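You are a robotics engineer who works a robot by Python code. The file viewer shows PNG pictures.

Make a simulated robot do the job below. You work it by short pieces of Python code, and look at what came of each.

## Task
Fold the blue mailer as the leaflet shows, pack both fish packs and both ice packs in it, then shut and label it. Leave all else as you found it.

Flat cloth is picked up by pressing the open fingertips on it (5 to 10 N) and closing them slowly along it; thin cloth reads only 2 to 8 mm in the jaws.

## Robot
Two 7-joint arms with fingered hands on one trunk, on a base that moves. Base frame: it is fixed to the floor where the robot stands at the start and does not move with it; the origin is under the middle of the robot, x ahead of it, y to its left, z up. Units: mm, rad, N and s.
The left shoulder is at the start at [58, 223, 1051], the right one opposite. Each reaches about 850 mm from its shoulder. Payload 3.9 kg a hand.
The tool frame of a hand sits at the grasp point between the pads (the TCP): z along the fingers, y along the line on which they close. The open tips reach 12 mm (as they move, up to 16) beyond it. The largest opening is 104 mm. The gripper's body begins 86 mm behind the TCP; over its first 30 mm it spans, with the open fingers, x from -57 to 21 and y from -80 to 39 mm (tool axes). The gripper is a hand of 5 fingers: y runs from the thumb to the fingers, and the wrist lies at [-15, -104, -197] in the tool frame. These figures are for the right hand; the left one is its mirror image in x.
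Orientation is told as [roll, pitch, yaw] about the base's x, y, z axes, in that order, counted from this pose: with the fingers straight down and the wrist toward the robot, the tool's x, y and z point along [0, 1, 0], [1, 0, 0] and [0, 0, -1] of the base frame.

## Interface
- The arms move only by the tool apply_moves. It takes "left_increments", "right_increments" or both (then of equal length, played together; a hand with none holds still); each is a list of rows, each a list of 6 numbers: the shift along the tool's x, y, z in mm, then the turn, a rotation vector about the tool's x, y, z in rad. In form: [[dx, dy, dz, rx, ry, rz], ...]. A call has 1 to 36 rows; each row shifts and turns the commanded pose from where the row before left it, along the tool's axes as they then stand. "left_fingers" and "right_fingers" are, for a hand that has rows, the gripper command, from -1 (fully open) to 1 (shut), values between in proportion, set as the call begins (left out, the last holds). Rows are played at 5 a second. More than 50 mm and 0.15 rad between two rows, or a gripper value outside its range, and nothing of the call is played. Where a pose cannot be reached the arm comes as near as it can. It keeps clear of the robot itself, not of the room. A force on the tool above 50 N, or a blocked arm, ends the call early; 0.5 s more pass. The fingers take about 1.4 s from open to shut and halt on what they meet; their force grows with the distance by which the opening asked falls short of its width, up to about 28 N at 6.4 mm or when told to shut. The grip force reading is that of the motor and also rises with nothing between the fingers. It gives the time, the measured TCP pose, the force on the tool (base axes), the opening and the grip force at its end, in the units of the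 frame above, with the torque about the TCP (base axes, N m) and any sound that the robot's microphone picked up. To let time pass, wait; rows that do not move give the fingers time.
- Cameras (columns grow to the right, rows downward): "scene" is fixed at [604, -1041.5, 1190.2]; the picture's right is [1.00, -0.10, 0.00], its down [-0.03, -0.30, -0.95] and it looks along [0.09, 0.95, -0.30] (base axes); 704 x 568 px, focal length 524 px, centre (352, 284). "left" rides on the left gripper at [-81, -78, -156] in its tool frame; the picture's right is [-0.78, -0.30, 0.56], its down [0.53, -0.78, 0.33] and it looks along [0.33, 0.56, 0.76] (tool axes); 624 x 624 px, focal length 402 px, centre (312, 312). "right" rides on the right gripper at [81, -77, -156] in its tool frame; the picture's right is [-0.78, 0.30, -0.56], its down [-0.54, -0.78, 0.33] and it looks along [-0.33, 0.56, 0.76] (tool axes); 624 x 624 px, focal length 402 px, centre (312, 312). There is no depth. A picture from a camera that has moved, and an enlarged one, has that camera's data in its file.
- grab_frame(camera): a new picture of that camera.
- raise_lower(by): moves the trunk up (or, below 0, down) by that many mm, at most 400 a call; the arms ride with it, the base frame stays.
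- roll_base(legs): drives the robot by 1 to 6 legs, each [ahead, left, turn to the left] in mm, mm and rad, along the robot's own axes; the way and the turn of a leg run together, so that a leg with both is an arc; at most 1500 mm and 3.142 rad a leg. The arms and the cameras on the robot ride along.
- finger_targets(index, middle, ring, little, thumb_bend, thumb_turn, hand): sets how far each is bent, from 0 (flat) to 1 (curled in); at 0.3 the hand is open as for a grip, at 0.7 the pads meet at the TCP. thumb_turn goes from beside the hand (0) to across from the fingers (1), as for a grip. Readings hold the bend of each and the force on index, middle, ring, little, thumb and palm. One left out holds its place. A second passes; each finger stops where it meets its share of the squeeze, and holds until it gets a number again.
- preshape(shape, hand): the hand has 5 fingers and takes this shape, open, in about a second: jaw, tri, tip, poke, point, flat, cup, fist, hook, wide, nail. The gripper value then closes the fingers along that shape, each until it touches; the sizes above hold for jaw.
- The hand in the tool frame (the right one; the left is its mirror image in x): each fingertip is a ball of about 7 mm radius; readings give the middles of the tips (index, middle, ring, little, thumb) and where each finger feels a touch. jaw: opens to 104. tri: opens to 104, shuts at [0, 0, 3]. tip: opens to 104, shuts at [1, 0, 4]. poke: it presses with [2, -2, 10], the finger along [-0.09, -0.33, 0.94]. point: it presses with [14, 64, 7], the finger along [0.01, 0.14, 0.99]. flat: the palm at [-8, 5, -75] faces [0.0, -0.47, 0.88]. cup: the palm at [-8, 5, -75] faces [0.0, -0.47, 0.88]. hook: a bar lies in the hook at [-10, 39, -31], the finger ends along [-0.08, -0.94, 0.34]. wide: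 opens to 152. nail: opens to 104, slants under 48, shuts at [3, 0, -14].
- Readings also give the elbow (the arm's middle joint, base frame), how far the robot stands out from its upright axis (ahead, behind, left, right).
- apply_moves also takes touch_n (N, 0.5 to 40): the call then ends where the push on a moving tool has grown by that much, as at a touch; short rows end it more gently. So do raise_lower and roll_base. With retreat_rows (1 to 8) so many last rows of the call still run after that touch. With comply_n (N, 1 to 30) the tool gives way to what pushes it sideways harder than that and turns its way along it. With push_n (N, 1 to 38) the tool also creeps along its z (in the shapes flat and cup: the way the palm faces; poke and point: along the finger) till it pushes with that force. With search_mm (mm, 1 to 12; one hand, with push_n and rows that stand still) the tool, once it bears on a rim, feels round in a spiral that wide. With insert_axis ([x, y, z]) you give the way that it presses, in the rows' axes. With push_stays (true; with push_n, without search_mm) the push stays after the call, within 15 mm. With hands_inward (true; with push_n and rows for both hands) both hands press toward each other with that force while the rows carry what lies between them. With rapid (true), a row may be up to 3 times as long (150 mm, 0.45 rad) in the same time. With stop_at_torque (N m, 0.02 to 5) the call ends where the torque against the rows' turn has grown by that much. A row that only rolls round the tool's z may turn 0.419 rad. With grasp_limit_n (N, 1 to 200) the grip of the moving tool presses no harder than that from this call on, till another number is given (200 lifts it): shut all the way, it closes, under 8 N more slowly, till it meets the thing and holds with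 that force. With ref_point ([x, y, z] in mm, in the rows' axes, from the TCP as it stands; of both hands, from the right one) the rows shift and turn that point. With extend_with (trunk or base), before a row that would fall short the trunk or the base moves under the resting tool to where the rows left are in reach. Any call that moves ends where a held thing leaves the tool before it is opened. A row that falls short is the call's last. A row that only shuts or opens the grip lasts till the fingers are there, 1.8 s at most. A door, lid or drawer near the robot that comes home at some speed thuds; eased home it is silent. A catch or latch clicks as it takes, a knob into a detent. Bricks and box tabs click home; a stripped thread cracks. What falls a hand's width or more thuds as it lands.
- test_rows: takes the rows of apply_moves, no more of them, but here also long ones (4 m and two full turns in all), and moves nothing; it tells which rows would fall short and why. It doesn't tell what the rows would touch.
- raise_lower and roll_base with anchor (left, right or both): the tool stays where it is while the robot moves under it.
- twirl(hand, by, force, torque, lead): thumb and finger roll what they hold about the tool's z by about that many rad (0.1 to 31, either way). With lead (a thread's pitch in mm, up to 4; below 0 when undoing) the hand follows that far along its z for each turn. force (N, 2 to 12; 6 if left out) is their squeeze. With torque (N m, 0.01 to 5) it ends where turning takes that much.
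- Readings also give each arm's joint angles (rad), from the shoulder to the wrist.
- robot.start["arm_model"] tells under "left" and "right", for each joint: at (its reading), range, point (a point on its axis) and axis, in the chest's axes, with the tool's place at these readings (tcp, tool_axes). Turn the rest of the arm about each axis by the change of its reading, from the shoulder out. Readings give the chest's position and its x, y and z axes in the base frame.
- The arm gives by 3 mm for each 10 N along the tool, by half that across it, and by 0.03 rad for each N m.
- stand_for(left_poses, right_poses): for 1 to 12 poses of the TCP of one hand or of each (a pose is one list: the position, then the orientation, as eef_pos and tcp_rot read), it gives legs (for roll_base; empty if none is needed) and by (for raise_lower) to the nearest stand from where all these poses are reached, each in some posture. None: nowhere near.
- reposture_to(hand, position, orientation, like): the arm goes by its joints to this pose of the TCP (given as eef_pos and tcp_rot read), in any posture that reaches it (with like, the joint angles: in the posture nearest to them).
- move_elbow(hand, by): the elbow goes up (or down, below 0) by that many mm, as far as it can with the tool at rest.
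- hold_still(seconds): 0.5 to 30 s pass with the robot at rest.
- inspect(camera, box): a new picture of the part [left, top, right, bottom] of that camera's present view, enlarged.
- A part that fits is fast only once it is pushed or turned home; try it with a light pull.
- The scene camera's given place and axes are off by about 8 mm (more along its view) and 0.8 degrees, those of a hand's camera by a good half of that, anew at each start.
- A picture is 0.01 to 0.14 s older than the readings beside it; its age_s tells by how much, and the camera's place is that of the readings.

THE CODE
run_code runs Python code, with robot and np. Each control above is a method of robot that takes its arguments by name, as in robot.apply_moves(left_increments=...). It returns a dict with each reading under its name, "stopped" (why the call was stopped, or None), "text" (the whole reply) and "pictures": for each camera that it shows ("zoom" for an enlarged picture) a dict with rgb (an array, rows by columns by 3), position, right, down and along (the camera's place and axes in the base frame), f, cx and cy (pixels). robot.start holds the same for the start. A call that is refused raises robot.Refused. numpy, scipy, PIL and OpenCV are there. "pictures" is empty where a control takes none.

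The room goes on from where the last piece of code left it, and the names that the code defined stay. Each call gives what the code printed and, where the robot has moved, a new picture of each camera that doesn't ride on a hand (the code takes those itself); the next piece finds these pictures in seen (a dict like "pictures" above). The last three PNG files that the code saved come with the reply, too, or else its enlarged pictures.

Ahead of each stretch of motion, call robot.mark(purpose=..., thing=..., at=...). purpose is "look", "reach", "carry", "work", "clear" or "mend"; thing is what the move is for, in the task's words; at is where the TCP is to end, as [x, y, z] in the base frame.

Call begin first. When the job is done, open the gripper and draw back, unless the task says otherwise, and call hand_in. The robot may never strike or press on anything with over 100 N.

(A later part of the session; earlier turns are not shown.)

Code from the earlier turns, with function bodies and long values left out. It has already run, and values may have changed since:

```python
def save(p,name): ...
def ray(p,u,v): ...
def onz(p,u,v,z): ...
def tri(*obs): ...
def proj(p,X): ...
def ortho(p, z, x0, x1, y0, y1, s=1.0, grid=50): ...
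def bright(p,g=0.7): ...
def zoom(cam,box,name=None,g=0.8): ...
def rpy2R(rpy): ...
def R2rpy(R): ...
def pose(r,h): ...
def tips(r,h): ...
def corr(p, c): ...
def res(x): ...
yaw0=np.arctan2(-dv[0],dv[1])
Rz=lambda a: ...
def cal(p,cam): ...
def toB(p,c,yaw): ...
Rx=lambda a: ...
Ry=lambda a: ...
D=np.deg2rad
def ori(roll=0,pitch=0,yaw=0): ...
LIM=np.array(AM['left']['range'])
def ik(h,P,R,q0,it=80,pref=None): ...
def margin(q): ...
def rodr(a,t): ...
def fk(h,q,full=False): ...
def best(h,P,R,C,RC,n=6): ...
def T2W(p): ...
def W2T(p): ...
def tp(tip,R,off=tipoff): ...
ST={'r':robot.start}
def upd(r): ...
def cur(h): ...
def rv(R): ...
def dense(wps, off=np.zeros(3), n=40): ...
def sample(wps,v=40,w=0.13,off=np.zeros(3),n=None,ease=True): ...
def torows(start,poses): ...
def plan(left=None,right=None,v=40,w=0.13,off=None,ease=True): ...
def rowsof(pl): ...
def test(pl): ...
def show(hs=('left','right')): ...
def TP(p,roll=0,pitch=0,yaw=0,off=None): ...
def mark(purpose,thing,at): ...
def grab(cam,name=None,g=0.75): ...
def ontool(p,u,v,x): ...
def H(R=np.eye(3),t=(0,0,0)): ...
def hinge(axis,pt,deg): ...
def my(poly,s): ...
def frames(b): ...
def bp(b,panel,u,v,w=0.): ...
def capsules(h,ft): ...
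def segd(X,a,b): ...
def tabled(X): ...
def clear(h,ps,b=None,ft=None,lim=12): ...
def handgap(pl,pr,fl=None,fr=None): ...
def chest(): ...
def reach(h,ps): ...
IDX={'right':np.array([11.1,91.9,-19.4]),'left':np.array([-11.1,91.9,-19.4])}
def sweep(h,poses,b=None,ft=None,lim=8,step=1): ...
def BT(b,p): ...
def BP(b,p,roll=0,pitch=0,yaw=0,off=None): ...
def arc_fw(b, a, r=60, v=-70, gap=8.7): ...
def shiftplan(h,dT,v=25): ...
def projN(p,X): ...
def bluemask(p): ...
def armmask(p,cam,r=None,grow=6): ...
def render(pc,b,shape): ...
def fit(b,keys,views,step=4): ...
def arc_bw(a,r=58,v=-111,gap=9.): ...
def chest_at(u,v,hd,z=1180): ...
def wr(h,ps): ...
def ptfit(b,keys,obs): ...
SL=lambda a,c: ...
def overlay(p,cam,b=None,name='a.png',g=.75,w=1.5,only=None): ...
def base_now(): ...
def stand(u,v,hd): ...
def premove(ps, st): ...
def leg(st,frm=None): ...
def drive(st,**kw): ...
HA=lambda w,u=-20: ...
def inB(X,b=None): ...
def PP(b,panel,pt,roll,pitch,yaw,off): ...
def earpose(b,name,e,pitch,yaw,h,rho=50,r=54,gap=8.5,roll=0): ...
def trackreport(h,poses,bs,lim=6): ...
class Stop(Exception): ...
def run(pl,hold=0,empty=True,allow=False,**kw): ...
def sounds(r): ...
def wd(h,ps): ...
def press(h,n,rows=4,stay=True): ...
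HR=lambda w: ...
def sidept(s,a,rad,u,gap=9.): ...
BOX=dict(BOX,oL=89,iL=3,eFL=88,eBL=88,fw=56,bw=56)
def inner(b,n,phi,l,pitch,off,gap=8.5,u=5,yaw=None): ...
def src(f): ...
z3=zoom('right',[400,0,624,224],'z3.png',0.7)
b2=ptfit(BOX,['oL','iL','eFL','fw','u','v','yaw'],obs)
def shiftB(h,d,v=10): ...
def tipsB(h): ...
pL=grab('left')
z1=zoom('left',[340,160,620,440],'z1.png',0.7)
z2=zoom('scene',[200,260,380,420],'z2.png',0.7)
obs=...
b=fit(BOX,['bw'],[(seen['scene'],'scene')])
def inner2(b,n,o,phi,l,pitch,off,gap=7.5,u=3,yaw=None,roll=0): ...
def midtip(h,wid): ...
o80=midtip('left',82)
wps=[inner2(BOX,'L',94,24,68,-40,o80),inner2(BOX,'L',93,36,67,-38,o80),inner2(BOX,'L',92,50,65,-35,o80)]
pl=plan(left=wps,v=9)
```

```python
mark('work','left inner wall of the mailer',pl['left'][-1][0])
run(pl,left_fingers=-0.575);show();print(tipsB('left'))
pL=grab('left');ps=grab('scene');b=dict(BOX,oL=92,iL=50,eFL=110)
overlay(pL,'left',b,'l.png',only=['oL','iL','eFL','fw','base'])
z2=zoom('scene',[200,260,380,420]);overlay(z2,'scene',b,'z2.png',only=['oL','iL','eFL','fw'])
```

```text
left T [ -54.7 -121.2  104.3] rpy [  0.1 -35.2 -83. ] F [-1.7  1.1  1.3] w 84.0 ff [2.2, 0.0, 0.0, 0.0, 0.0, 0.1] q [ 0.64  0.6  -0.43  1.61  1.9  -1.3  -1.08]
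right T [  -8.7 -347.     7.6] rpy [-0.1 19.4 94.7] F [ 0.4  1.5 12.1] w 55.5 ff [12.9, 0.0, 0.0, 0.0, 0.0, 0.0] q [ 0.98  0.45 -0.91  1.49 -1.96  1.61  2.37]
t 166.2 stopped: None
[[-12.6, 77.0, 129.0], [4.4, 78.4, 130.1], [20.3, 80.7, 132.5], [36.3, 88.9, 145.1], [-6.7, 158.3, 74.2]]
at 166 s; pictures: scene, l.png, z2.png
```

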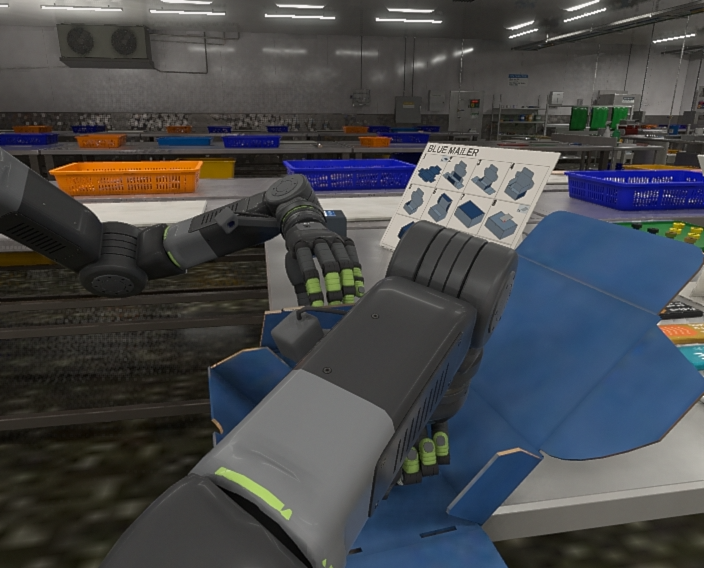

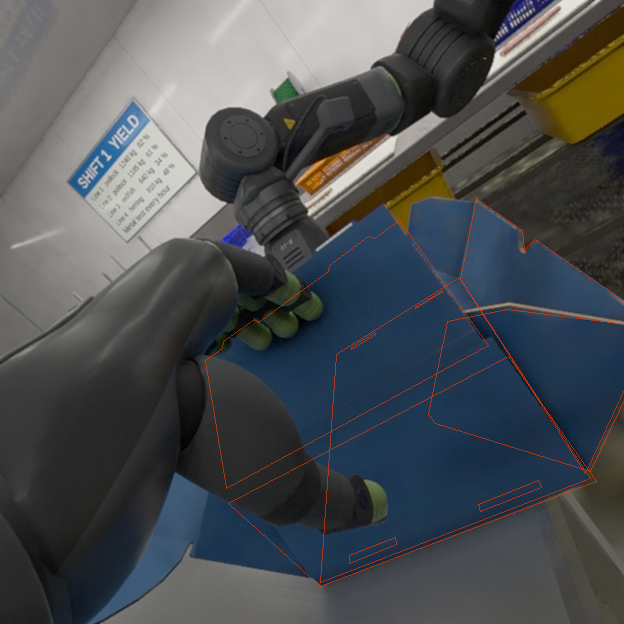

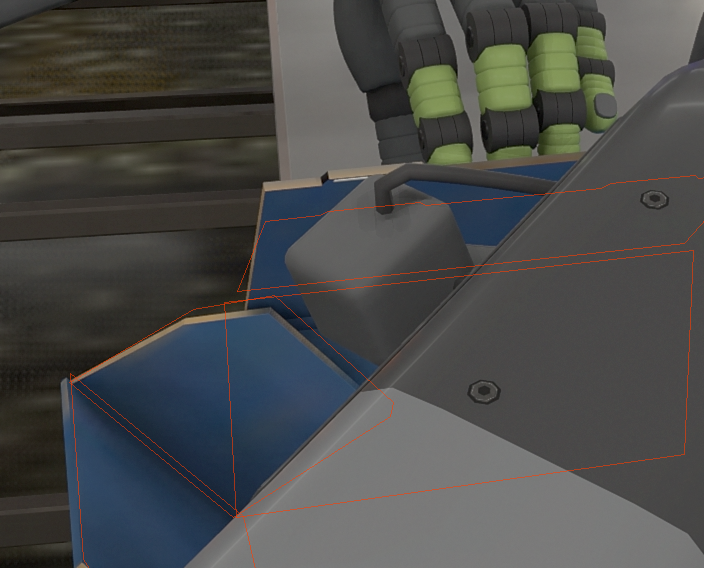

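```python
z1=zoom('left',[350,180,624,500],'z1.png',0.7)
print(z1['rgb'].shape)
oI=IDX['right']
wps=[BP(BOX,(-8,-4,70),0,6,90,oI),BP(BOX,(-35,18,158),0,-28,90,oI),BP(BOX,(-42,76,168),0,-40,90,oI)]
pl=plan(right=wps,v=40,w=0.13,off={'right':oI});test(pl)
bb=dict(BOX,oL=102,iL=30)
sweep('right',pl['right'],bb)
print([handgap(cur('left'),p) for p in pl['right'][-3:]])
print(reach('right',wps[-1]),wd('right',wps[-1]))
print(ST['r']['right_fingertips'])
```

```text
(624, 624, 3)
TEST 10 every row is in reach
right fingertips at the last pose, as now bent (base frame): [[596.0, -506.0, 1016.0], [637.0, -603.0, 972.0], [654.0, -605.0, 974.0], [666.0, -604.0, 978.0], [601.0, -560.0, 969.0]]
 clearance right {}
[(51.1, 'index2', 'index3'), (34.0, 'index2', 'index3'), (25.1, 'index1', 'index3')]
(0.87, [0.66, 0.47, -0.63, 1.61, 1.88, -1.11, -1.11], [-263.0, -604.0, 98.0]) 466
[[12.4, 100.7, -30.8], [-9.6, -6.7, -57.3], [-24.8, -9.8, -63.3], [-36.7, -9.7, -67.0], [19.2, 30.1, -25.6]]
at 166 s; pictures: scene, z1.png
```

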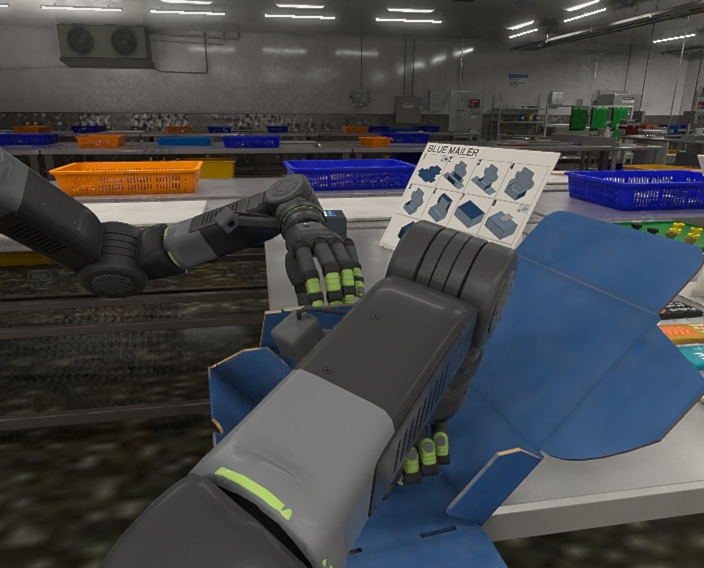

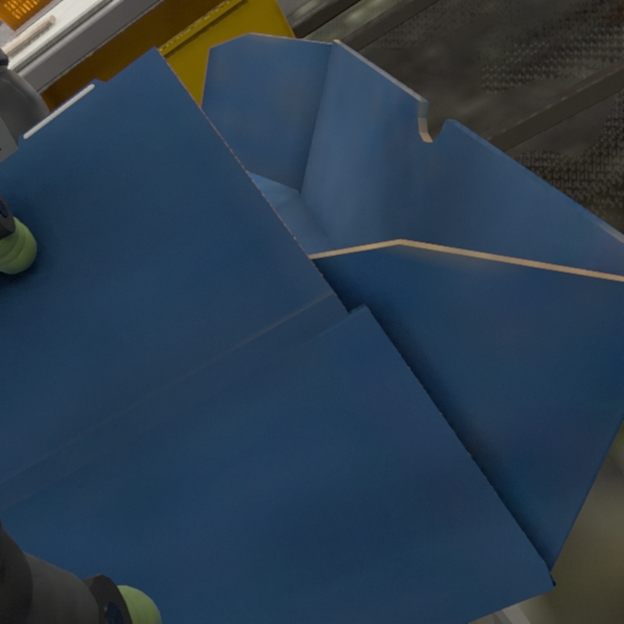

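```python
obs=[(z1,'left','iL',(-73.7,294.5,-1.5),(156,47)),(z1,'left','oL',(-81,209,-1.5),(365,305)),(z1,'left','eFL',(-155,176,0),(401,242)),(z1,'left','oL',(-81,127.5,-1.5),(556,586)),(pL,'left','oL',(81,127.5,-1.5),(321,584)),
(z2,'scene','iL',(-73.7,294.5,0),(264,185)),(z2,'scene','eFL',(-155,176,0),(185,321)),(z2,'scene','eFL',(-143,199.5,0),(272,311)),(z2,'scene','fw',(-160.5,124,0),(65,381))]
b=ptfit(BOX,['oL','iL','eFL','fw','u','v'],obs);BOX.update(b);BOX['eBL']=b['eFL']
print(inB(bp(BOX,'iL',-42,298,0)),[ (np.linalg.inv(frames(BOX)['iL'])@np.r_[t,1])[:3].round(1) for t in tips(ST['r'],'left')])
```

```text
ptfit {'oL': 106.9, 'iL': 19.1, 'eFL': 115.7, 'fw': 47.9, 'u': -32.2, 'v': -240.9} [-0. -2.  1.  1.  0. -3.  3. -0. -2.  1.  8.  0.  6.  0. -1. -1.  3.  2.]
[-42.   52.3 148.8] [array([-14.2, 266.6,  -9.6]), array([  2.8, 266.6, -11.4]), array([ 18.7, 267.2, -14.6]), array([ 34.6, 272.6, -28.7]), array([ -8.4, 174.4, -43.1])]
at 166 s; pictures: none, as the robot has not moved
```

```python
BOX.update(u=-33,v=-240)
wpsR=[BP(BOX,(2,-2,12),0,18,90,oI),BP(BOX,(-10,0,75),0,4,90,oI),BP(BOX,(-38,35,168),0,-30,90,oI),BP(BOX,(-45,100,178),0,-40,90,oI)]
plR=plan(right=wpsR,v=38,w=0.13,off={'right':oI})['right']
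N=len(plR)
tgtL=inner2(BOX,'L',95,20,62,-35,o80,gap=8)
sL=sample([cur('left'),tgtL],n=3,ease=False)
pl={'right':plR,'left':sL+[sL[-1]]*(N-3)}
test(pl);print(handgap(tgtL,plR[-1]));sweep('right',plR,dict(BOX,oL=95,iL=20))
mark('reach','left inner wall of the mailer',plR[-1][0])
run(pl);show();print(tipsB('left'),tipsB('right')[0])
BOX.update(oL=95,iL=20,eFL=104,eBL=104)
pL=grab('left');pR=grab('right');ps=grab('scene')
overlay(pL,'left',BOX,'l.png',only=['oL','iL','eFL','fw','base']);overlay(pR,'right',BOX,'r.png')
```

```text
TEST 10 every row is in reach
left fingertips at the last pose, as now bent (base frame): [[621.0, -482.0, 994.0], [638.0, -477.0, 995.0], [653.0, -472.0, 997.0], [667.0, -462.0, 1010.0], [612.0, -401.0, 939.0]]
right fingertips at the last pose, as now bent (base frame): [[590.0, -483.0, 1024.0], [631.0, -580.0, 981.0], [648.0, -582.0, 983.0], [660.0, -581.0, 987.0], [594.0, -537.0, 978.0]]
(24.7, 'index1', 'index3')
 clearance right {}
  > heard: thud, thud
left T [ -57.4 -100.3  117.2] rpy [  0.2 -34.4 -83.5] F [0.5 0.1 0.2] w 83.0 ff [0.1, 0.0, 0.1, 0.0, 0.0, 0.0] q [ 0.66  0.64 -0.4   1.61  1.93 -1.35 -1.08]
right T [ -71.1 -200.1   86.3] rpy [  0.2 -37.5  96.8] F [-0.5  0.5 -0.9] w 50.9 ff [0.0, 0.0, 0.0, 0.1, 0.0, 0.0] q [ 0.63  0.34 -0.53  1.63 -1.46  1.21  2.13]
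t 169.5 stopped: None
[[-14.1, 99.4, 141.0], [2.8, 99.7, 142.4], [18.7, 101.8, 144.9], [34.7, 109.7, 157.6], [-7.6, 180.3, 87.6]] [-44.7, 104.5, 163.7]
at 170 s; pictures: scene, l.png, r.png
```

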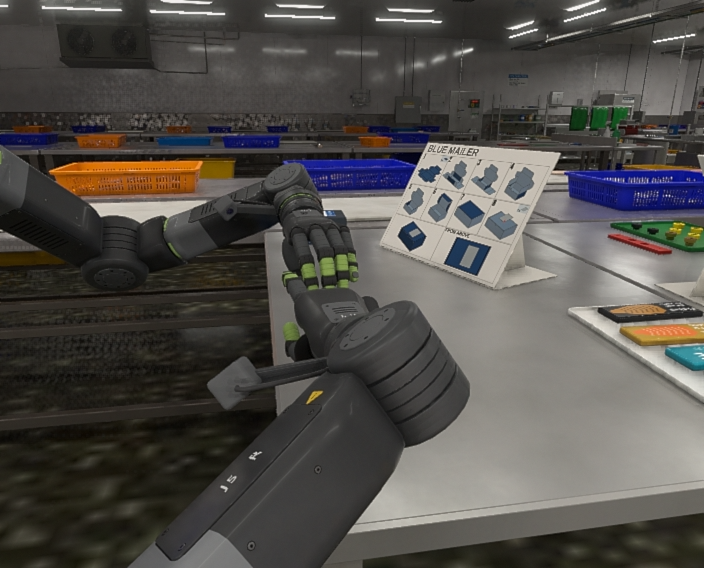

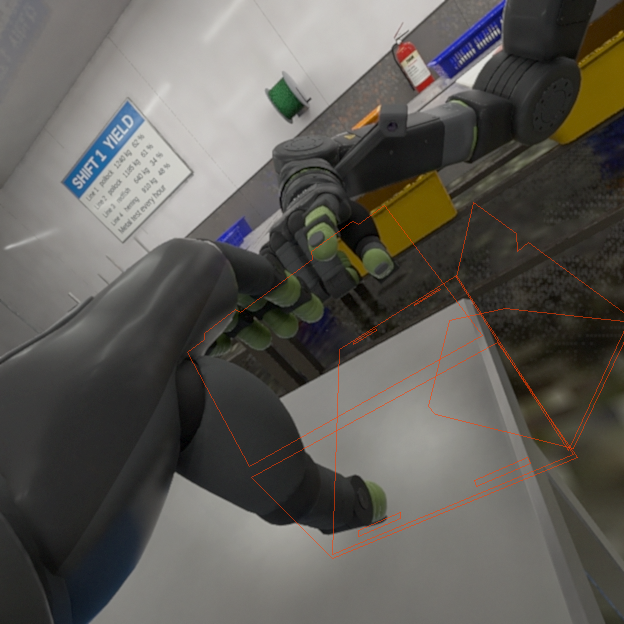

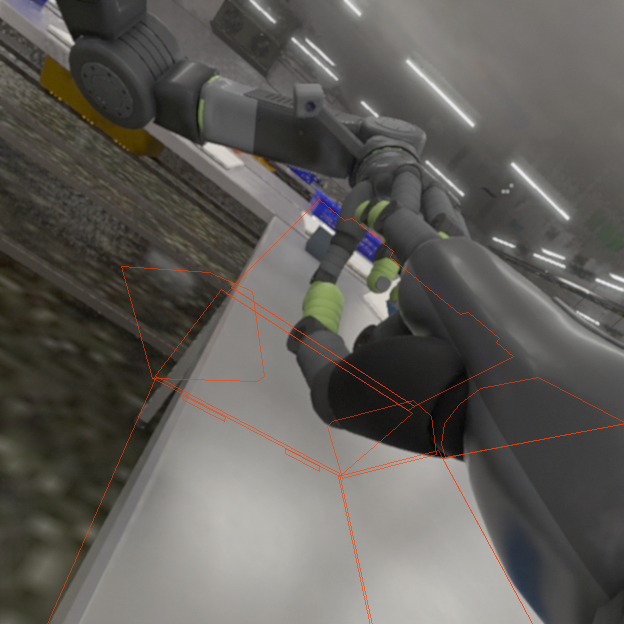

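```python
print(ST['r']['text'])
print({k:v for k,v in robot.start.items() if k not in ('pictures','arm_model','text')}.keys())
print(robot.start['text'][:3000])
save(bright(ps,0.6),'s.png')
```

```text
clock: 169.5
left_eef_pos: [620.2, -439.1, 970.4]
left_tcp_rot: [0.003, -0.601, -1.383]
left_wrist_force: [0.5, 0.1, 0.2]
left_wrist_torque: [-0.02, 0.01, -0.02]
left_gripper_width: 83.0
left_finger_force: 0.2
left_shape: jaw
left_bend: [0.39, 0.39, 0.39, 0.39, 0.38, 0.98]
left_finger forces: [0.1, 0.0, 0.1, 0.0, 0.0, 0.0]
left_fingertips: [[-5.9, 48.3, 4.2], [11.0, 48.8, 2.9], [26.9, 48.4, -0.3], [42.9, 49.0, -15.3], [0.2, -48.7, 2.5]]
left_joint angles: [0.656, 0.644, -0.401, 1.609, 1.929, -1.346, -1.077]
left_elbow: [311.5, -200.1, 975.2]
right_eef_pos: [614.1, -539.6, 939.5]
right_tcp_rot: [0.004, -0.655, 1.764]
right_wrist_force: [-0.5, 0.5, -0.9]
right_wrist_torque: [0.01, 0.0, -0.01]
right_gripper_width: 50.9
right_finger_force: 0.1
right_shape: fingers
right_bend: [0.0, 1.0, 1.0, 1.0, 0.99, 0.86]
right_finger forces: [0.0, 0.0, 0.0, 0.1, 0.0, 0.0]
right_fingertips: [[11.6, 95.1, -24.5], [-9.6, -6.7, -57.3], [-24.8, -9.8, -63.3], [-36.7, -9.7, -67.0], [19.2, 30.1, -25.6]]
right_joint angles: [0.627, 0.335, -0.534, 1.628, -1.457, 1.21, 2.135]
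right_elbow: [449.5, -917.5, 931.4]
left joints allow a turn about the tool's z of: [2.269, -3.491]
right joints allow a turn about the tool's z of: [0.873, -6.283]
trunk travel left (down, up): [-298.0, 94.0]
robot x, y, heading: [193.4, -637.3, 0.159]
stands out: [515.0, 369.0, 491.0, 395.0]
chest position: [172.8, -640.5, 1182.1]
chest axes: [[0.9861, 0.1623, -0.0349], [-0.1624, 0.9867, -0.0007], [0.0343, 0.0063, 0.9994]]
heard: thud, thud
dict_keys(['stopped', 'clock', 'left_eef_pos', 'left_tcp_rot', 'left_wrist_force', 'left_wrist_torque', 'left_gripper_width', 'left_finger_force', 'left_shape', 'left_bend', 'left_finger forces', 'left_fingertips', 'left_joint angles', 'left_elbow', 'right_eef_pos', 'right_tcp_rot', 'right_wrist_force', 'right_wrist_torque', 'right_gripper_width', 'right_finger_force', 'right_shape', 'right_bend', 'right_finger forces', 'right_fingertips', 'right_joint angles', 'right_elbow', 'trunk travel left (down, up)', 'robot x, y, heading', 'stands out', 'chest position', 'chest axes'])
clock: 0.0
left_eef_pos: [434.4, -34.5, 1006.4]
left_tcp_rot: [0.002, 0.002, -0.001]
left_wrist_force: [-0.8, 0.0, 0.0]
left_wrist_torque: [-0.03, 0.03, 0.0]
left_gripper_width: 103.6
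left_finger_force: 0.2
left_shape: jaw
left_bend: [0.3, 0.3, 0.3, 0.3, 0.3, 0.97]
left_finger forces: [0.0, 0.1, 0.0, 0.1, 0.0, 0.0]
left_fingertips: [[-5.8, 58.5, 2.0], [10.5, 59.2, 4.7], [28.1, 59.9, 0.0], [43.2, 56.6, -18.9], [-0.4, -58.3, 1.0]]
left_joint angles: [1.84, 0.166, -1.155, 1.922, 1.126, -2.011, 1.539]
left_elbow: [381.6, 257.6, 1090.6]
right_eef_pos: [314.8, -394.1, 986.9]
right_tcp_rot: [0.002, 0.002, 0.001]
right_wrist_force: [-0.2, 0.0, -0.4]
right_wrist_torque: [0.06, 0.0, 0.02]
right_gripper_width: 103.8
right_finger_force: 0.0
right_shape: jaw
right_bend: [0.3, 0.3, 0.3, 0.3, 0.3, 0.97]
right_finger forces: [0.0, 0.0, 0.1, 0.0, 0.0, 0.0]
right_fingertips: [[6.4, 57.6, 2.7], [-11.5, 59.0, 3.6], [-28.1, 58.9, -0.6], [-43.3, 57.3, -19.4], [-0.2, -59.6, 2.4]]
right_joint angles: [-0.122, 1.267, 1.117, 2.375, 1.56, -1.81, 0.541]
right_elbow: [42.7, -539.1, 971.3]
trunk travel left (down, up): [-175.0, 216.0]
robot x, y, heading: [2.4, 1.7, -0.0]
stands out: [511.0, 424.0, 325.0, 614.0]
chest position: [19.7, -1.9, 1057.3]
chest axes: [[0.9859, 0.0003, -0.1674], [0.0, 1.0, 0.002], [0.1674, -0.002, 0.9859]]
at 170 s; pictures: s.png
```

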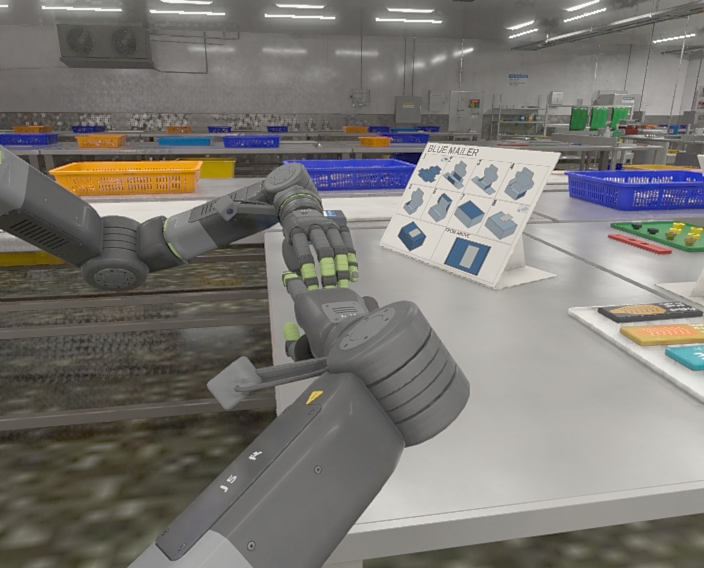

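```python
def campose(h,ps):
    P,R=ps;s=1 if h=='right' else -1
    return dict(position=P+R@np.array([81*s,-77.5,-156.]),right=R@np.array([-.78,.30*s,-.56*s]),down=R@np.array([-.535*s,-.78,.33]),along=R@np.array([-.33*s,.56,.76]),f=402,cx=312,cy=312)
for rpy in [(0,20,60),(0,25,45),(-15,20,45),(15,25,45),(0,20,90),(-20,25,70),(20,25,70)]:
    ps_=TP((-60,-420,90),*rpy);c=campose('right',ps_)
    print(rpy,W2T(c['position']).round(0),[W2T(onz(c,x,y,0))[:2].round(0).tolist() for x,y in ((312,312),(0,0),(624,0),(624,300),(0,624))],wd('right',ps_),reach('right',ps_))
```

```text
(0, 20, 60) [-140. -396.  263.] [[376.0, -315.0], [-438.0, 372.0], [2111.0, 1365.0], [2043.0, -181.0], [-367.0, -1035.0]] 400 (0.49, [1.17, 0.85, -1.07, 1.9, 1.36, -1.52, -0.0], [-228.0, -698.0, 242.0])
(0, 25, 45) [-120. -366.  264.] [[320.0, -488.0], [-274.0, 357.0], [2005.0, 502.0], [1790.0, -758.0], [-599.0, -1029.0]] 406 (0.46, [1.29, 0.83, -1.22, 1.87, 1.35, -1.54, 0.29], [-215.0, -692.0, 264.0])
(-15, 20, 45) [-164. -356.  238.] [[626.0, -560.0], [-117.0, 180.0], [3294.0, 1164.0], [3705.0, -866.0], [-306.0, -1161.0]] 360 (0.45, [1.35, 0.85, -1.33, 2.06, 1.12, -1.51, 0.35], [-217.0, -698.0, 276.0])
(15, 25, 45) [ -85. -392.  278.] [[146.0, -360.0], [-368.0, 708.0], [1639.0, 330.0], [1174.0, -675.0], [-828.0, -810.0]] 437 (0.51, [1.24, 0.86, -1.14, 1.74, 1.54, -1.5, 0.26], [-225.0, -700.0, 255.0])
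(0, 20, 90) [-141. -439.  263.] [[266.0, -111.0], [-783.0, 77.0], [928.0, 2211.0], [1642.0, 838.0], [-18.0, -1106.0]] 417 (0.69, [1.62, 0.87, -1.64, 1.83, 1.72, -1.25, -0.56], [-214.0, -701.0, 330.0])
(-20, 25, 70) [-189. -395.  231.] [[674.0, -335.0], [-328.0, -39.0], [1877.0, 1957.0], [3666.0, 825.0], [128.0, -1377.0]] 353 (0.43, [1.22, 0.83, -1.19, 2.08, 1.11, -1.55, -0.16], [-220.0, -693.0, 249.0])
(20, 25, 70) [ -80. -409.  281.] [[36.0, -258.0], [-909.0, 598.0], [1088.0, 898.0], [1024.0, -164.0], [-698.0, -1066.0]] 472 (0.45, [1.33, 0.78, -1.27, 1.58, 1.72, -1.56, -0.17], [-203.0, -679.0, 269.0])
at 170 s; pictures: none, as the robot has not moved
```

```python
pts=[T2W((u,v,-853)) for u,v in ((0,-550),(150,-700),(-150,-500),(100,-350),(0,-850))]
for p_,rpy in [((-60,-440,90),(0,25,45)),((-60,-460,70),(0,45,45)),((-60,-460,70),(0,45,20)),((-40,-480,70),(15,40,30)),((-40,-480,70),(0,45,70)),((-40,-500,70),(0,50,0))]:
    ps_=TP(p_,*rpy);c=campose('right',ps_)
    print(rpy,W2T(c['position']).round(0),[proj(c,x).round(0).tolist() for x in pts],wd('right',ps_),reach('right',ps_))
```

```text
(0, 25, 45) [-120. -386.  264.] [[208.0, 349.0], [271.0, 386.0], [145.0, 345.0], [228.0, 269.0], [231.0, 452.0]] 404 (0.48, [1.29, 0.88, -1.22, 1.88, 1.37, -1.53, 0.25], [-226.0, -706.0, 268.0])
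(0, 45, 45) [ -78. -363.  235.] [[275.0, 243.0], [334.0, 287.0], [215.0, 233.0], [302.0, 160.0], [290.0, 344.0]] 464 (0.34, [1.48, 0.73, -1.54, 1.62, 1.51, -1.66, 0.2], [-188.0, -664.0, 299.0])
(0, 45, 20) [ -36. -365.  235.] [[285.0, 229.0], [359.0, 244.0], [227.0, 245.0], [274.0, 139.0], [341.0, 315.0]] 471 (0.33, [1.44, 0.77, -1.47, 1.59, 1.53, -1.68, 0.55], [-197.0, -676.0, 290.0])
(15, 40, 30) [ -15. -422.  251.] [[315.0, 287.0], [390.0, 301.0], [260.0, 302.0], [305.0, 204.0], [373.0, 373.0]] 491 (0.38, [1.3, 0.84, -1.26, 1.49, 1.58, -1.63, 0.35], [-217.0, -695.0, 265.0])
(0, 45, 70) [ -97. -400.  235.] [[254.0, 243.0], [291.0, 308.0], [202.0, 208.0], [312.0, 180.0], [226.0, 344.0]] 463 (0.34, [1.48, 0.73, -1.53, 1.62, 1.44, -1.67, -0.24], [-188.0, -664.0, 298.0])
(0, 50, 0) [  30. -419.  230.] [[290.0, 187.0], [370.0, 176.0], [240.0, 222.0], [248.0, 98.0], [374.0, 254.0]] 508 (0.28, [1.41, 0.81, -1.43, 1.4, 1.59, -1.72, 0.68], [-206.0, -687.0, 286.0])
at 170 s; pictures: none, as the robot has not moved
```

```python
tg=TP((-70,-480,90),0,30,55)
pl=plan(right=[tg],v=45,w=0.14);test(pl)
mark('mend','blue mailer',tg[0])
run(pl);show()
pR=grab('right','r.png',0.6)
```

```text
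TEST 11 every row is in reach
right fingertips at the last pose, as now bent (base frame): [[674.0, -732.0, 917.0], [655.0, -805.0, 997.0], [669.0, -814.0, 1003.0], [681.0, -817.0, 1006.0], [639.0, -777.0, 951.0]]
  > right hand out of reach, approached as far as the arm can: row 11 (row 11: joint 6, 7 at its end (1 is at the shoulder); short by 4.0 mm and 0.017 rad)
left T [ -57.4 -100.7  117. ] rpy [  0.2 -34.4 -83.5] F [ 0.6  0.8 -0.7] w 83.0 ff [0.0, 0.0, 0.0, 0.0, 0.0, 0.1] q [ 0.65  0.64 -0.4   1.61  1.93 -1.35 -1.08]
right T [ -72.  -476.4   87.7] rpy [ 0.5 28.9 55.9] F [-0.4 -0.2  0.2] w 51.0 ff [0.0, 0.0, 0.0, 0.0, 0.0, 0.1] q [ 0.83  0.66 -0.53  1.88 -2.05  2.01  3.01]
t 173.0 stopped: None
at 173 s; pictures: scene, r.png
```

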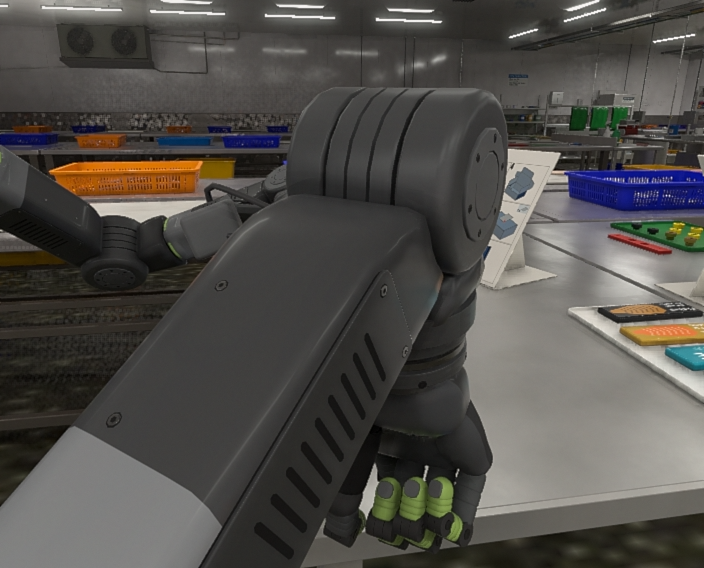

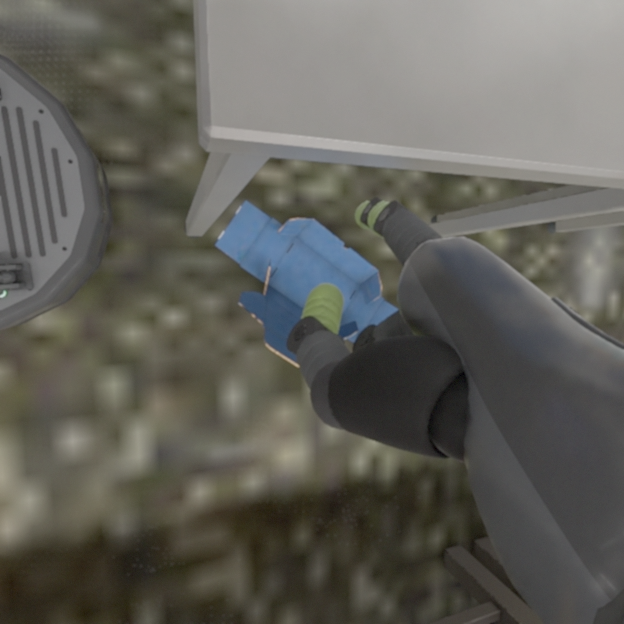

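```python
z1=zoom('right',[200,180,420,400],'z1.png',0.7)
c=cal(pR,'right')
for x,y in ((310,280),(235,225),(385,310),(195,235),(108,215),(0,55),(0,330),(460,550),(440,620),(435,228)):
    print((x,y),W2T(onz(c,x,y,0))[:2].round(0))
print(W2T(c['position']))
```

```text
(310, 280) [ 267. -426.]
(235, 225) [  52. -276.]
(385, 310) [ 518. -522.]
(195, 235) [ -53. -306.]
(108, 215) [-258. -264.]
(0, 55) [-458.   75.]
(0, 330) [-493. -536.]
(460, 550) [  834. -1398.]
(440, 620) [  754. -1643.]
(435, 228) [ 701. -259.]
[-130.17908067 -424.55616069  259.4668242 ]
at 173 s; pictures: z1.png
```

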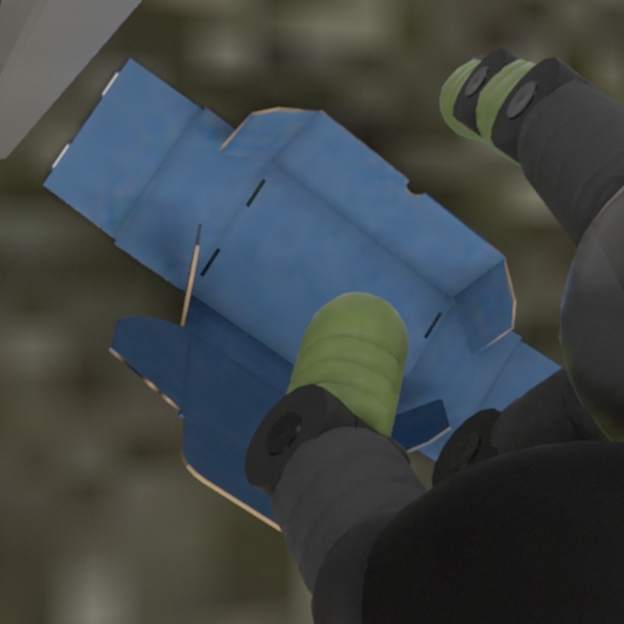

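```python
FB=dict(BOX,u=270,v=-430,w=-850,yaw=235,fw=50,bw=52,lid=-5,oL=20,iL=10,eFL=60,eBL=60,eFR=38,eBR=68,oR=0,iR=0)
obs=[(z1,'right','iR',(-73.7,-294.5,0),(130,58)),(z1,'right','iR',(73.7,-294.5,0),(44,185)),(z1,'right','oR',(-81,-209,0),(205,107)),(z1,'right','oR',(81,-209,0),(115,243)),
(z1,'right','base',(-42.3,-120.6,1.5),(256,193)),(z1,'right','base',(42.3,-120.6,1.5),(210,262)),(z1,'right','base',(-42.3,120.6,1.5),(433,325)),
(z1,'right','fw',(-160.5,-124,0),(322,111)),(z1,'right','fw',(-160.5,124,0),(505,260)),(z1,'right','lid',(317,-116,0),(181,415)),(z1,'right','dR',(284.5,-188.5,0),(110,349)),(z1,'right','dR',(228,-188.5,0),(117,320)),(z1,'right','bw',(161,-124,0),(184,326)),
(z1,'right','oL',(-81,209,0),(521,338)),(z1,'right','tk',(386,-105,0),(186,464))]
FB=ptfit(FB,['u','v','yaw','fw','bw','oL','w'],obs)
FB=ptfit(FB,['u','v','yaw','fw','bw','oL','lid','tk'],obs)
overlay(z1,'right',FB,'z1.png')
for n,pt in (('tk',(391,0)),('tk',(391,-92)),('tk',(391,92)),('dR',(256,-188)),('iR',(0,-294)),('iL',(0,294))): print(n,pt,W2T(bp(FB,n,*pt)).round(0))
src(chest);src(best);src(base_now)
```

```text
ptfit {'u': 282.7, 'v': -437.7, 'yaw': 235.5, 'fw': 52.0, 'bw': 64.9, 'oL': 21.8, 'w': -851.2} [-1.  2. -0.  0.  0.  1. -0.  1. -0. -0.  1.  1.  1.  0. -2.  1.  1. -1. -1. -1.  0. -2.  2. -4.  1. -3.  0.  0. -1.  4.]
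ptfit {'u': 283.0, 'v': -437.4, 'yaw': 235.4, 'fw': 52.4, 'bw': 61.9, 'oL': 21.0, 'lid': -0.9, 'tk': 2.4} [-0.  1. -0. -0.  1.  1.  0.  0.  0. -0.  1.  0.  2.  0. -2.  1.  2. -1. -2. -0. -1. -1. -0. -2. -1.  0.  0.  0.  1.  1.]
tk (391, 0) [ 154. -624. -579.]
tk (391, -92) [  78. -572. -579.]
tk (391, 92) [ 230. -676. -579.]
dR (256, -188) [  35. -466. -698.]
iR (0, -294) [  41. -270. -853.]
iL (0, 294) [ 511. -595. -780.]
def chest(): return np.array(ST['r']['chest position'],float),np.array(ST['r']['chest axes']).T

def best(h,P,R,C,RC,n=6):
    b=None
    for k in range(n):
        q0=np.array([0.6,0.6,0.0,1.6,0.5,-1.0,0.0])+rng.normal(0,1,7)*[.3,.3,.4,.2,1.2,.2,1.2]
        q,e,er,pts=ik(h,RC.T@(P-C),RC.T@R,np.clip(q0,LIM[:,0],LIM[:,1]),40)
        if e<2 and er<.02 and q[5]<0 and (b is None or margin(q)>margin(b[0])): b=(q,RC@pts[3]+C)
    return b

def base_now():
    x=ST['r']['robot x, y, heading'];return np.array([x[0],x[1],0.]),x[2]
at 173 s; pictures: z1.png
```

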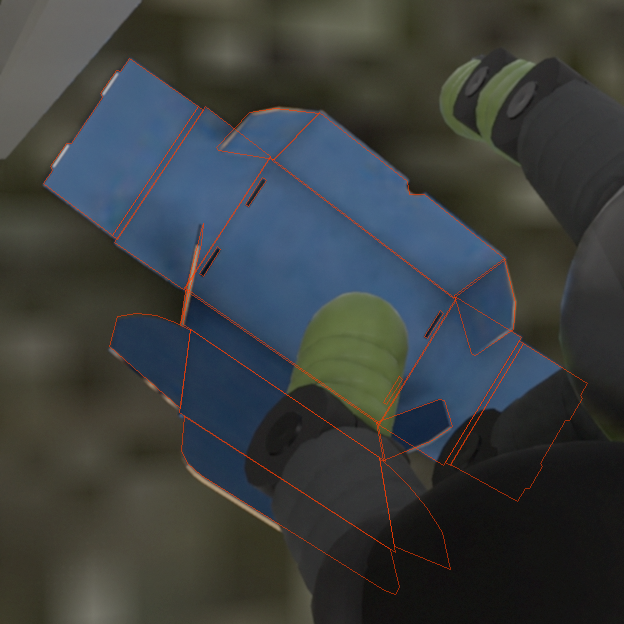

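```python
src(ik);print(LIM)
FB['w']=-850.5
def tuckpose(b,depth,pitch=None):
    a=b['bw']+b['lid']+b['tk']
    return PP(b,'tk',(391-depth,0,0),0,90-a if pitch is None else pitch,0,np.zeros(3))
g=tuckpose(FB,30)
print(W2T(g[0]),g[1][:,2],frames(FB)['tk'][:3,0])
r=robot.stand_for(left_poses=[list(map(float,np.r_[g[0],R2rpy(g[1])]))]);print(r['text'][:600])
for st in [(-100,-950,25),(-150,-900,15),(-170,-860,5)]:
    p1,h1=stand(*st)
    for cz,bow,cx in ((980,17,45),(900,28,75)):
        C=p1+Rz(h1)@np.array([cx,0,cz]);RC=Rz(h1)@rodr(np.array([0,1.,0]),D(bow))
        q0=np.array(ST['r']['left_joint angles'])
        q,e,er,pts=ik('left',RC.T@(g[0]-C),RC.T@g[1],q0,80)
        print(st,cz,q.round(2),round(e,1),round(er,3),'elbow',W2T(RC@pts[3]+C).round(0),'sh',W2T(RC@pts[1]+C).round(0))
```

```text
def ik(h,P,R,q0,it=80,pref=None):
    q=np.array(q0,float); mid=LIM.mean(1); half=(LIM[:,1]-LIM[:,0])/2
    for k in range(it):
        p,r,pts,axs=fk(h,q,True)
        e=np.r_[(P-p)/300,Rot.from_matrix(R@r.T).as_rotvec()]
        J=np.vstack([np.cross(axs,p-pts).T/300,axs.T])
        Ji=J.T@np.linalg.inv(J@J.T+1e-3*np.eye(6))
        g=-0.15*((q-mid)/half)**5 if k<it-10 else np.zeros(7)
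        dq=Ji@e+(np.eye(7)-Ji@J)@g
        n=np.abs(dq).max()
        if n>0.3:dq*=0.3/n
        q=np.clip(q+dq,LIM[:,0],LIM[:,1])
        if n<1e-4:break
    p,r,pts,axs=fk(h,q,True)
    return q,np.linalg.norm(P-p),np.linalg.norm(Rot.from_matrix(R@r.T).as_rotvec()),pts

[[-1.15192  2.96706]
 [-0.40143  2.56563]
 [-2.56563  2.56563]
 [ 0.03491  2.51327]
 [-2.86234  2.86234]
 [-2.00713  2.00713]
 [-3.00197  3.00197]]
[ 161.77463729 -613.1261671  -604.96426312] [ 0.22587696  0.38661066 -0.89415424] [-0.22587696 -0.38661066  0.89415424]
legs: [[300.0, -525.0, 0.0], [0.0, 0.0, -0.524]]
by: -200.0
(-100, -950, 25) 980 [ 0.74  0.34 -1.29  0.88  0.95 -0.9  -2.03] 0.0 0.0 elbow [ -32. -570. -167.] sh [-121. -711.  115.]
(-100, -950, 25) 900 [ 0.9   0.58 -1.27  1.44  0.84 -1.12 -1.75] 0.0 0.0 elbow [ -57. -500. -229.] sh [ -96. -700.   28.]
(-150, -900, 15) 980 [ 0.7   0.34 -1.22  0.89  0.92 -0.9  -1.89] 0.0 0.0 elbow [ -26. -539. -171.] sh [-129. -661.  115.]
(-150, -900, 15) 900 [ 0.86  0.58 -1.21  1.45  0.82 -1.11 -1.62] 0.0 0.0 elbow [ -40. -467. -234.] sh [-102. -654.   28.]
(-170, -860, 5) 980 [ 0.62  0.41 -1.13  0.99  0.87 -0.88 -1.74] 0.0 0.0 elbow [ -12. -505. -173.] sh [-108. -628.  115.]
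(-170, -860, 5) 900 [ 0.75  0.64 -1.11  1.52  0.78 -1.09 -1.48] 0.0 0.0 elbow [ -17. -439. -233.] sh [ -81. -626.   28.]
at 173 s; pictures: scene
```

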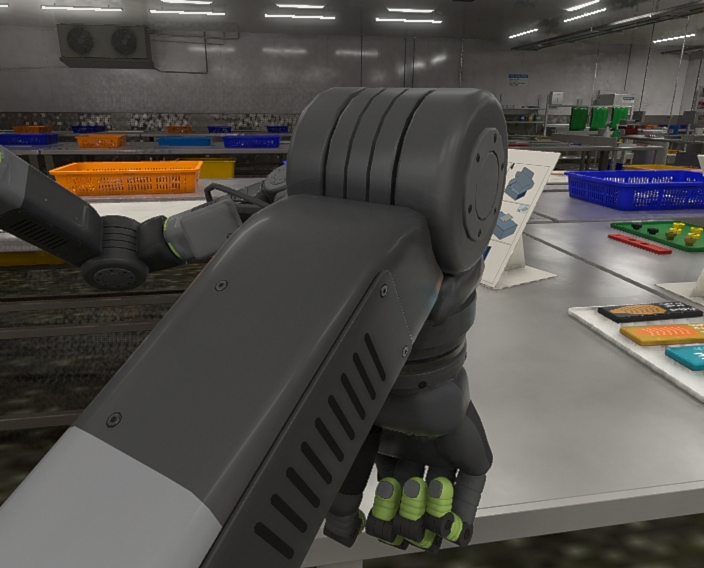

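```python
s1=(-440,-660,10);s2=(-130,-930,20)
legs=[leg(s1),leg(s2,stand(*s1))];print(legs)
mark('mend','blue mailer',g[0])
r=upd(robot.roll_base(legs=legs));sounds(r);p,h=base_now();print('base T',W2T(p)[:2].round(1),np.rad2deg(h-yaw0).round(1));show()
print(W2T(np.array(ST['r']['left_elbow'])),W2T(np.array(ST['r']['right_elbow'])))
pR=grab('right','r.png',0.6);pL=grab('left','l.png',0.6)
```

```text
[[6.665677298308405, -398.3832436647099, 0.09065934014061006], [229.8474843574246, -341.46711554727636, 0.17453292519943295]]
base T [-132.9 -924. ] 20.0
left T [ 250.8 -654.8  117.5] rpy [  0.1 -34.5 -68.6] F [0.  0.  0.4] w 83.0 ff [0.0, 0.0, 0.0, 0.0, 0.1, 0.0] q [ 0.65  0.64 -0.4   1.61  1.93 -1.35 -1.08]
right T [  336.2 -1020.2    87.5] rpy [ 0.6 28.9 70.8] F [0.1 0.2 0.3] w 51.0 ff [0.1, 0.0, 0.1, 0.1, 0.0, 0.0] q [ 0.83  0.66 -0.53  1.88 -2.05  2.01  3.01]
t 178.2 stopped: None
[ -97.49513491 -475.17552694  121.7       ] [  216.16335317 -1244.28680814   155.8       ]
at 178 s; pictures: scene, r.png, l.png
```

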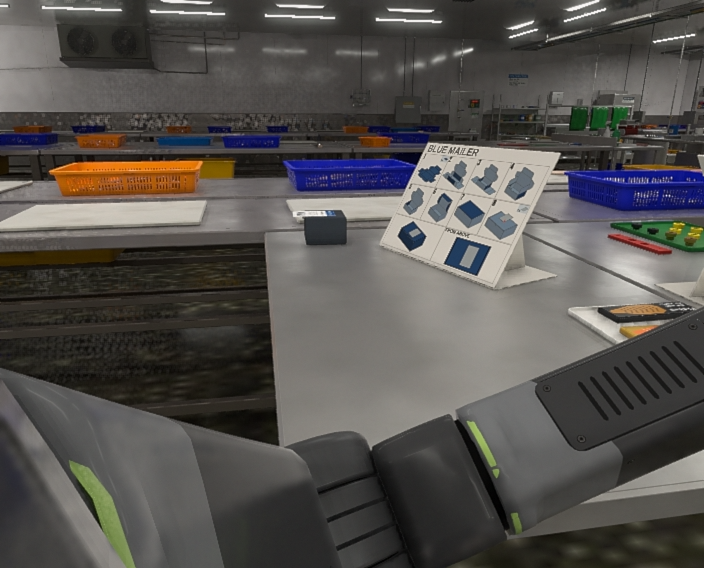

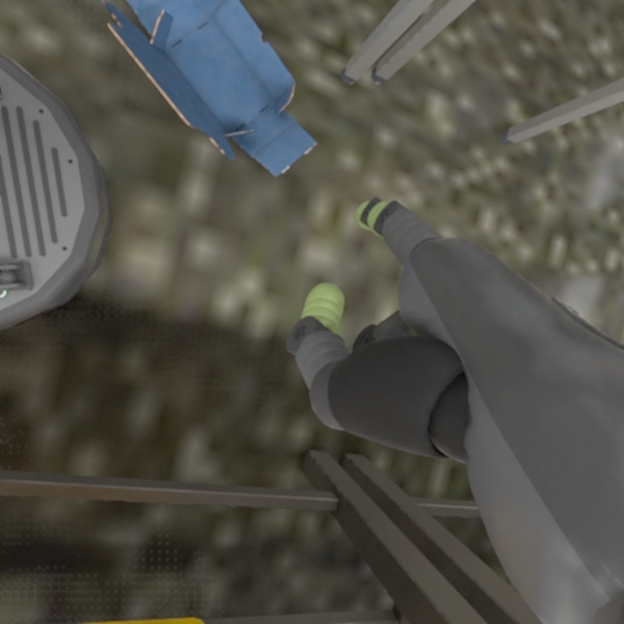

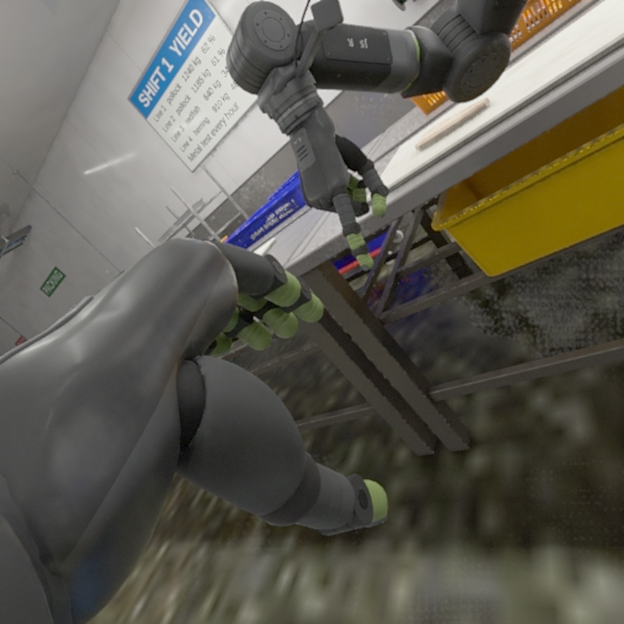

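```python
cL=cal(pL,'left');cR=cal(pR,'right')
print('feet',[W2T(onz(cL,x,y,0))[:2].round(0) for x,y in ((425,452),(458,448))],[W2T(onz(cR,x,y,0))[:2].round(0) for x,y in ((318,452),(355,458))])
for z in (820,850,900):
    print(z,[W2T(onz(cL,x,y,z))[:2].round(0) for x,y in ((300,262),(400,202),(500,135),(620,55))])
print('yellow bin',[W2T(onz(cL,x,y,z))[:2].round(0) for x,y in ((435,225),(620,135)) for z in (650,750)])
print('table legs',[W2T(onz(cR,x,y,0))[:2].round(0) for x,y in ((347,80),(378,78),(507,137))])
z2=zoom('right',[90,0,330,200]);overlay(z2,'right',FB,'z2.png')
```

```text
feet [array([  938., -1402.]), array([  809., -1401.])] [array([  807., -1387.]), array([  938., -1393.])]
820 [array([  873., -1478.]), array([  507., -1463.]), array([  265., -1503.]), array([   48., -1536.])]
850 [array([  778., -1360.]), array([  459., -1347.]), array([  247., -1382.]), array([   57., -1411.])]
900 [array([  621., -1163.]), array([  378., -1154.]), array([  217., -1180.]), array([   73., -1202.])]
yellow bin [array([  548., -1674.]), array([  444., -1397.]), array([   91., -1625.]), array([   99., -1360.])]
table legs [array([ 615., -298.]), array([ 708., -251.]), array([1223., -233.])]
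at 178 s; pictures: z2.png
```

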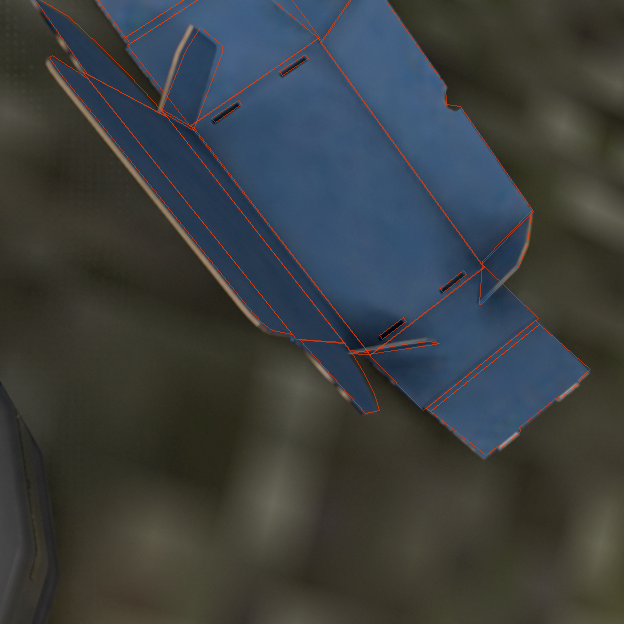

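```python
FB.update(eFL=62,eBL=62,iL=8)
g=tuckpose(FB,30)
pre=(g[0]-g[1][:,2]*110,g[1])
tl=(pre[0]+[0,0,220],pre[1])
tr=TP((290,-930,90),0,5,105)
print(W2T(tl[0]),wd('left',tl),wd('right',tr))
pl=plan(left=[tl],right=[tr],v=45,w=0.14);test(pl)
print(min(handgap(a,b_) for a,b_ in zip(pl['left'],pl['right'])))
def elbows(h,poses):
    C,RC=chest();q=np.array(ST['r'][h+'_joint angles']);o=[]
    for P,R in poses:
        q,e,er,pts=ik(h,RC.T@(P-C),RC.T@R,q,30);o.append((W2T(RC@pts[3]+C).round(0).tolist(),round(e),q.round(2).tolist()))
    return o
print(elbows('left',pl['left'])[-1],elbows('right',pl['right'])[-1])
```

```text
[ 133.80634559 -653.66851395 -286.60729707] 522 387
TEST 12 every row is in reach
left fingertips at the last pose, as now bent (base frame): [[826.0, -1008.0, 540.0], [841.0, -1017.0, 541.0], [854.0, -1026.0, 544.0], [864.0, -1041.0, 557.0], [875.0, -937.0, 585.0]]
right fingertips at the last pose, as now bent (base frame): [[984.0, -1154.0, 960.0], [1037.0, -1241.0, 1002.0], [1053.0, -1238.0, 1007.0], [1064.0, -1232.0, 1011.0], [999.0, -1218.0, 967.0]]
(197.9, 'ring1', 'index3')
([-75.0, -521.0, 87.0], 0, [0.65, 0.5, -1.4, 1.32, 0.99, -1.11, -1.66]) ([239.0, -1300.0, 299.0], 0, [1.45, 0.95, -1.48, 1.95, -1.38, 1.08, 2.58])
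at 178 s; pictures: scene
```

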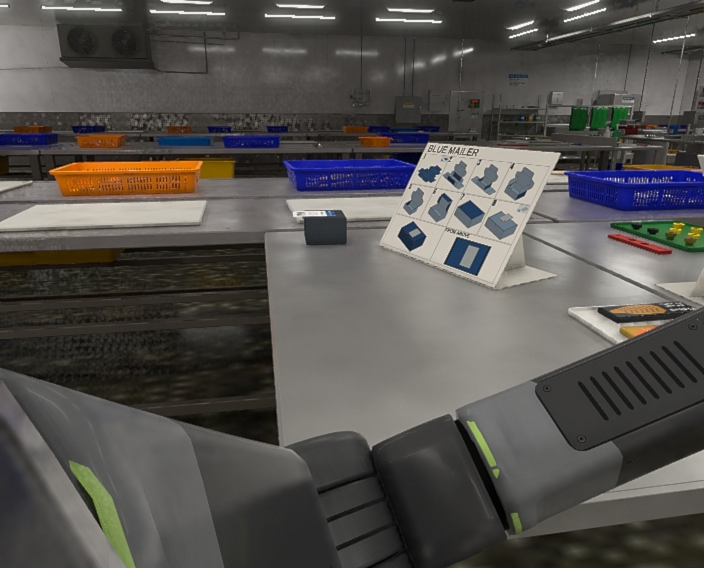

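```python
tl=(pre[0]+[0,0,200],pre[1])
tr=TP((320,-990,20),0,-10,85)
pl=plan(left=[tl],right=[tr],v=45,w=0.14);test(pl)
mark('mend','blue mailer',g[0])
run(pl,left_fingers=-0.8);show()
print(W2T(np.array(ST['r']['left_elbow'])),W2T(np.array(ST['r']['right_elbow'])))
```

```text
TEST 12 every row is in reach
left fingertips at the last pose, as now bent (base frame): [[826.0, -1008.0, 520.0], [841.0, -1017.0, 521.0], [854.0, -1026.0, 524.0], [864.0, -1041.0, 537.0], [875.0, -937.0, 565.0]]
right fingertips at the last pose, as now bent (base frame): [[1051.0, -1209.0, 915.0], [1071.0, -1317.0, 930.0], [1087.0, -1321.0, 934.0], [1099.0, -1320.0, 938.0], [1044.0, -1274.0, 905.0]]
left T [ 132.9 -655.3 -307.6] rpy [  -0.1   26.8 -124.5] F [-0.  -0.5  0.3] w 94.6 ff [0.1, 0.0, 0.1, 0.0, 0.0, 0.0] q [ 0.48  0.42 -1.14  1.25  0.83 -1.18 -1.8 ]
right T [ 319.3 -993.3   21.4] rpy [ -0.2 -10.2  85.1] F [-0.3  0.5  0.8] w 51.0 ff [0.0, 0.0, 0.1, 0.1, 0.0, 0.1] q [ 0.25  0.77 -0.17  1.97 -1.76  1.3   2.45]
t 181.7 stopped: None
[-101.19536345 -552.31538894   56.8       ] [  104.14800797 -1318.88984052    97.7       ]
at 182 s; pictures: scene
```

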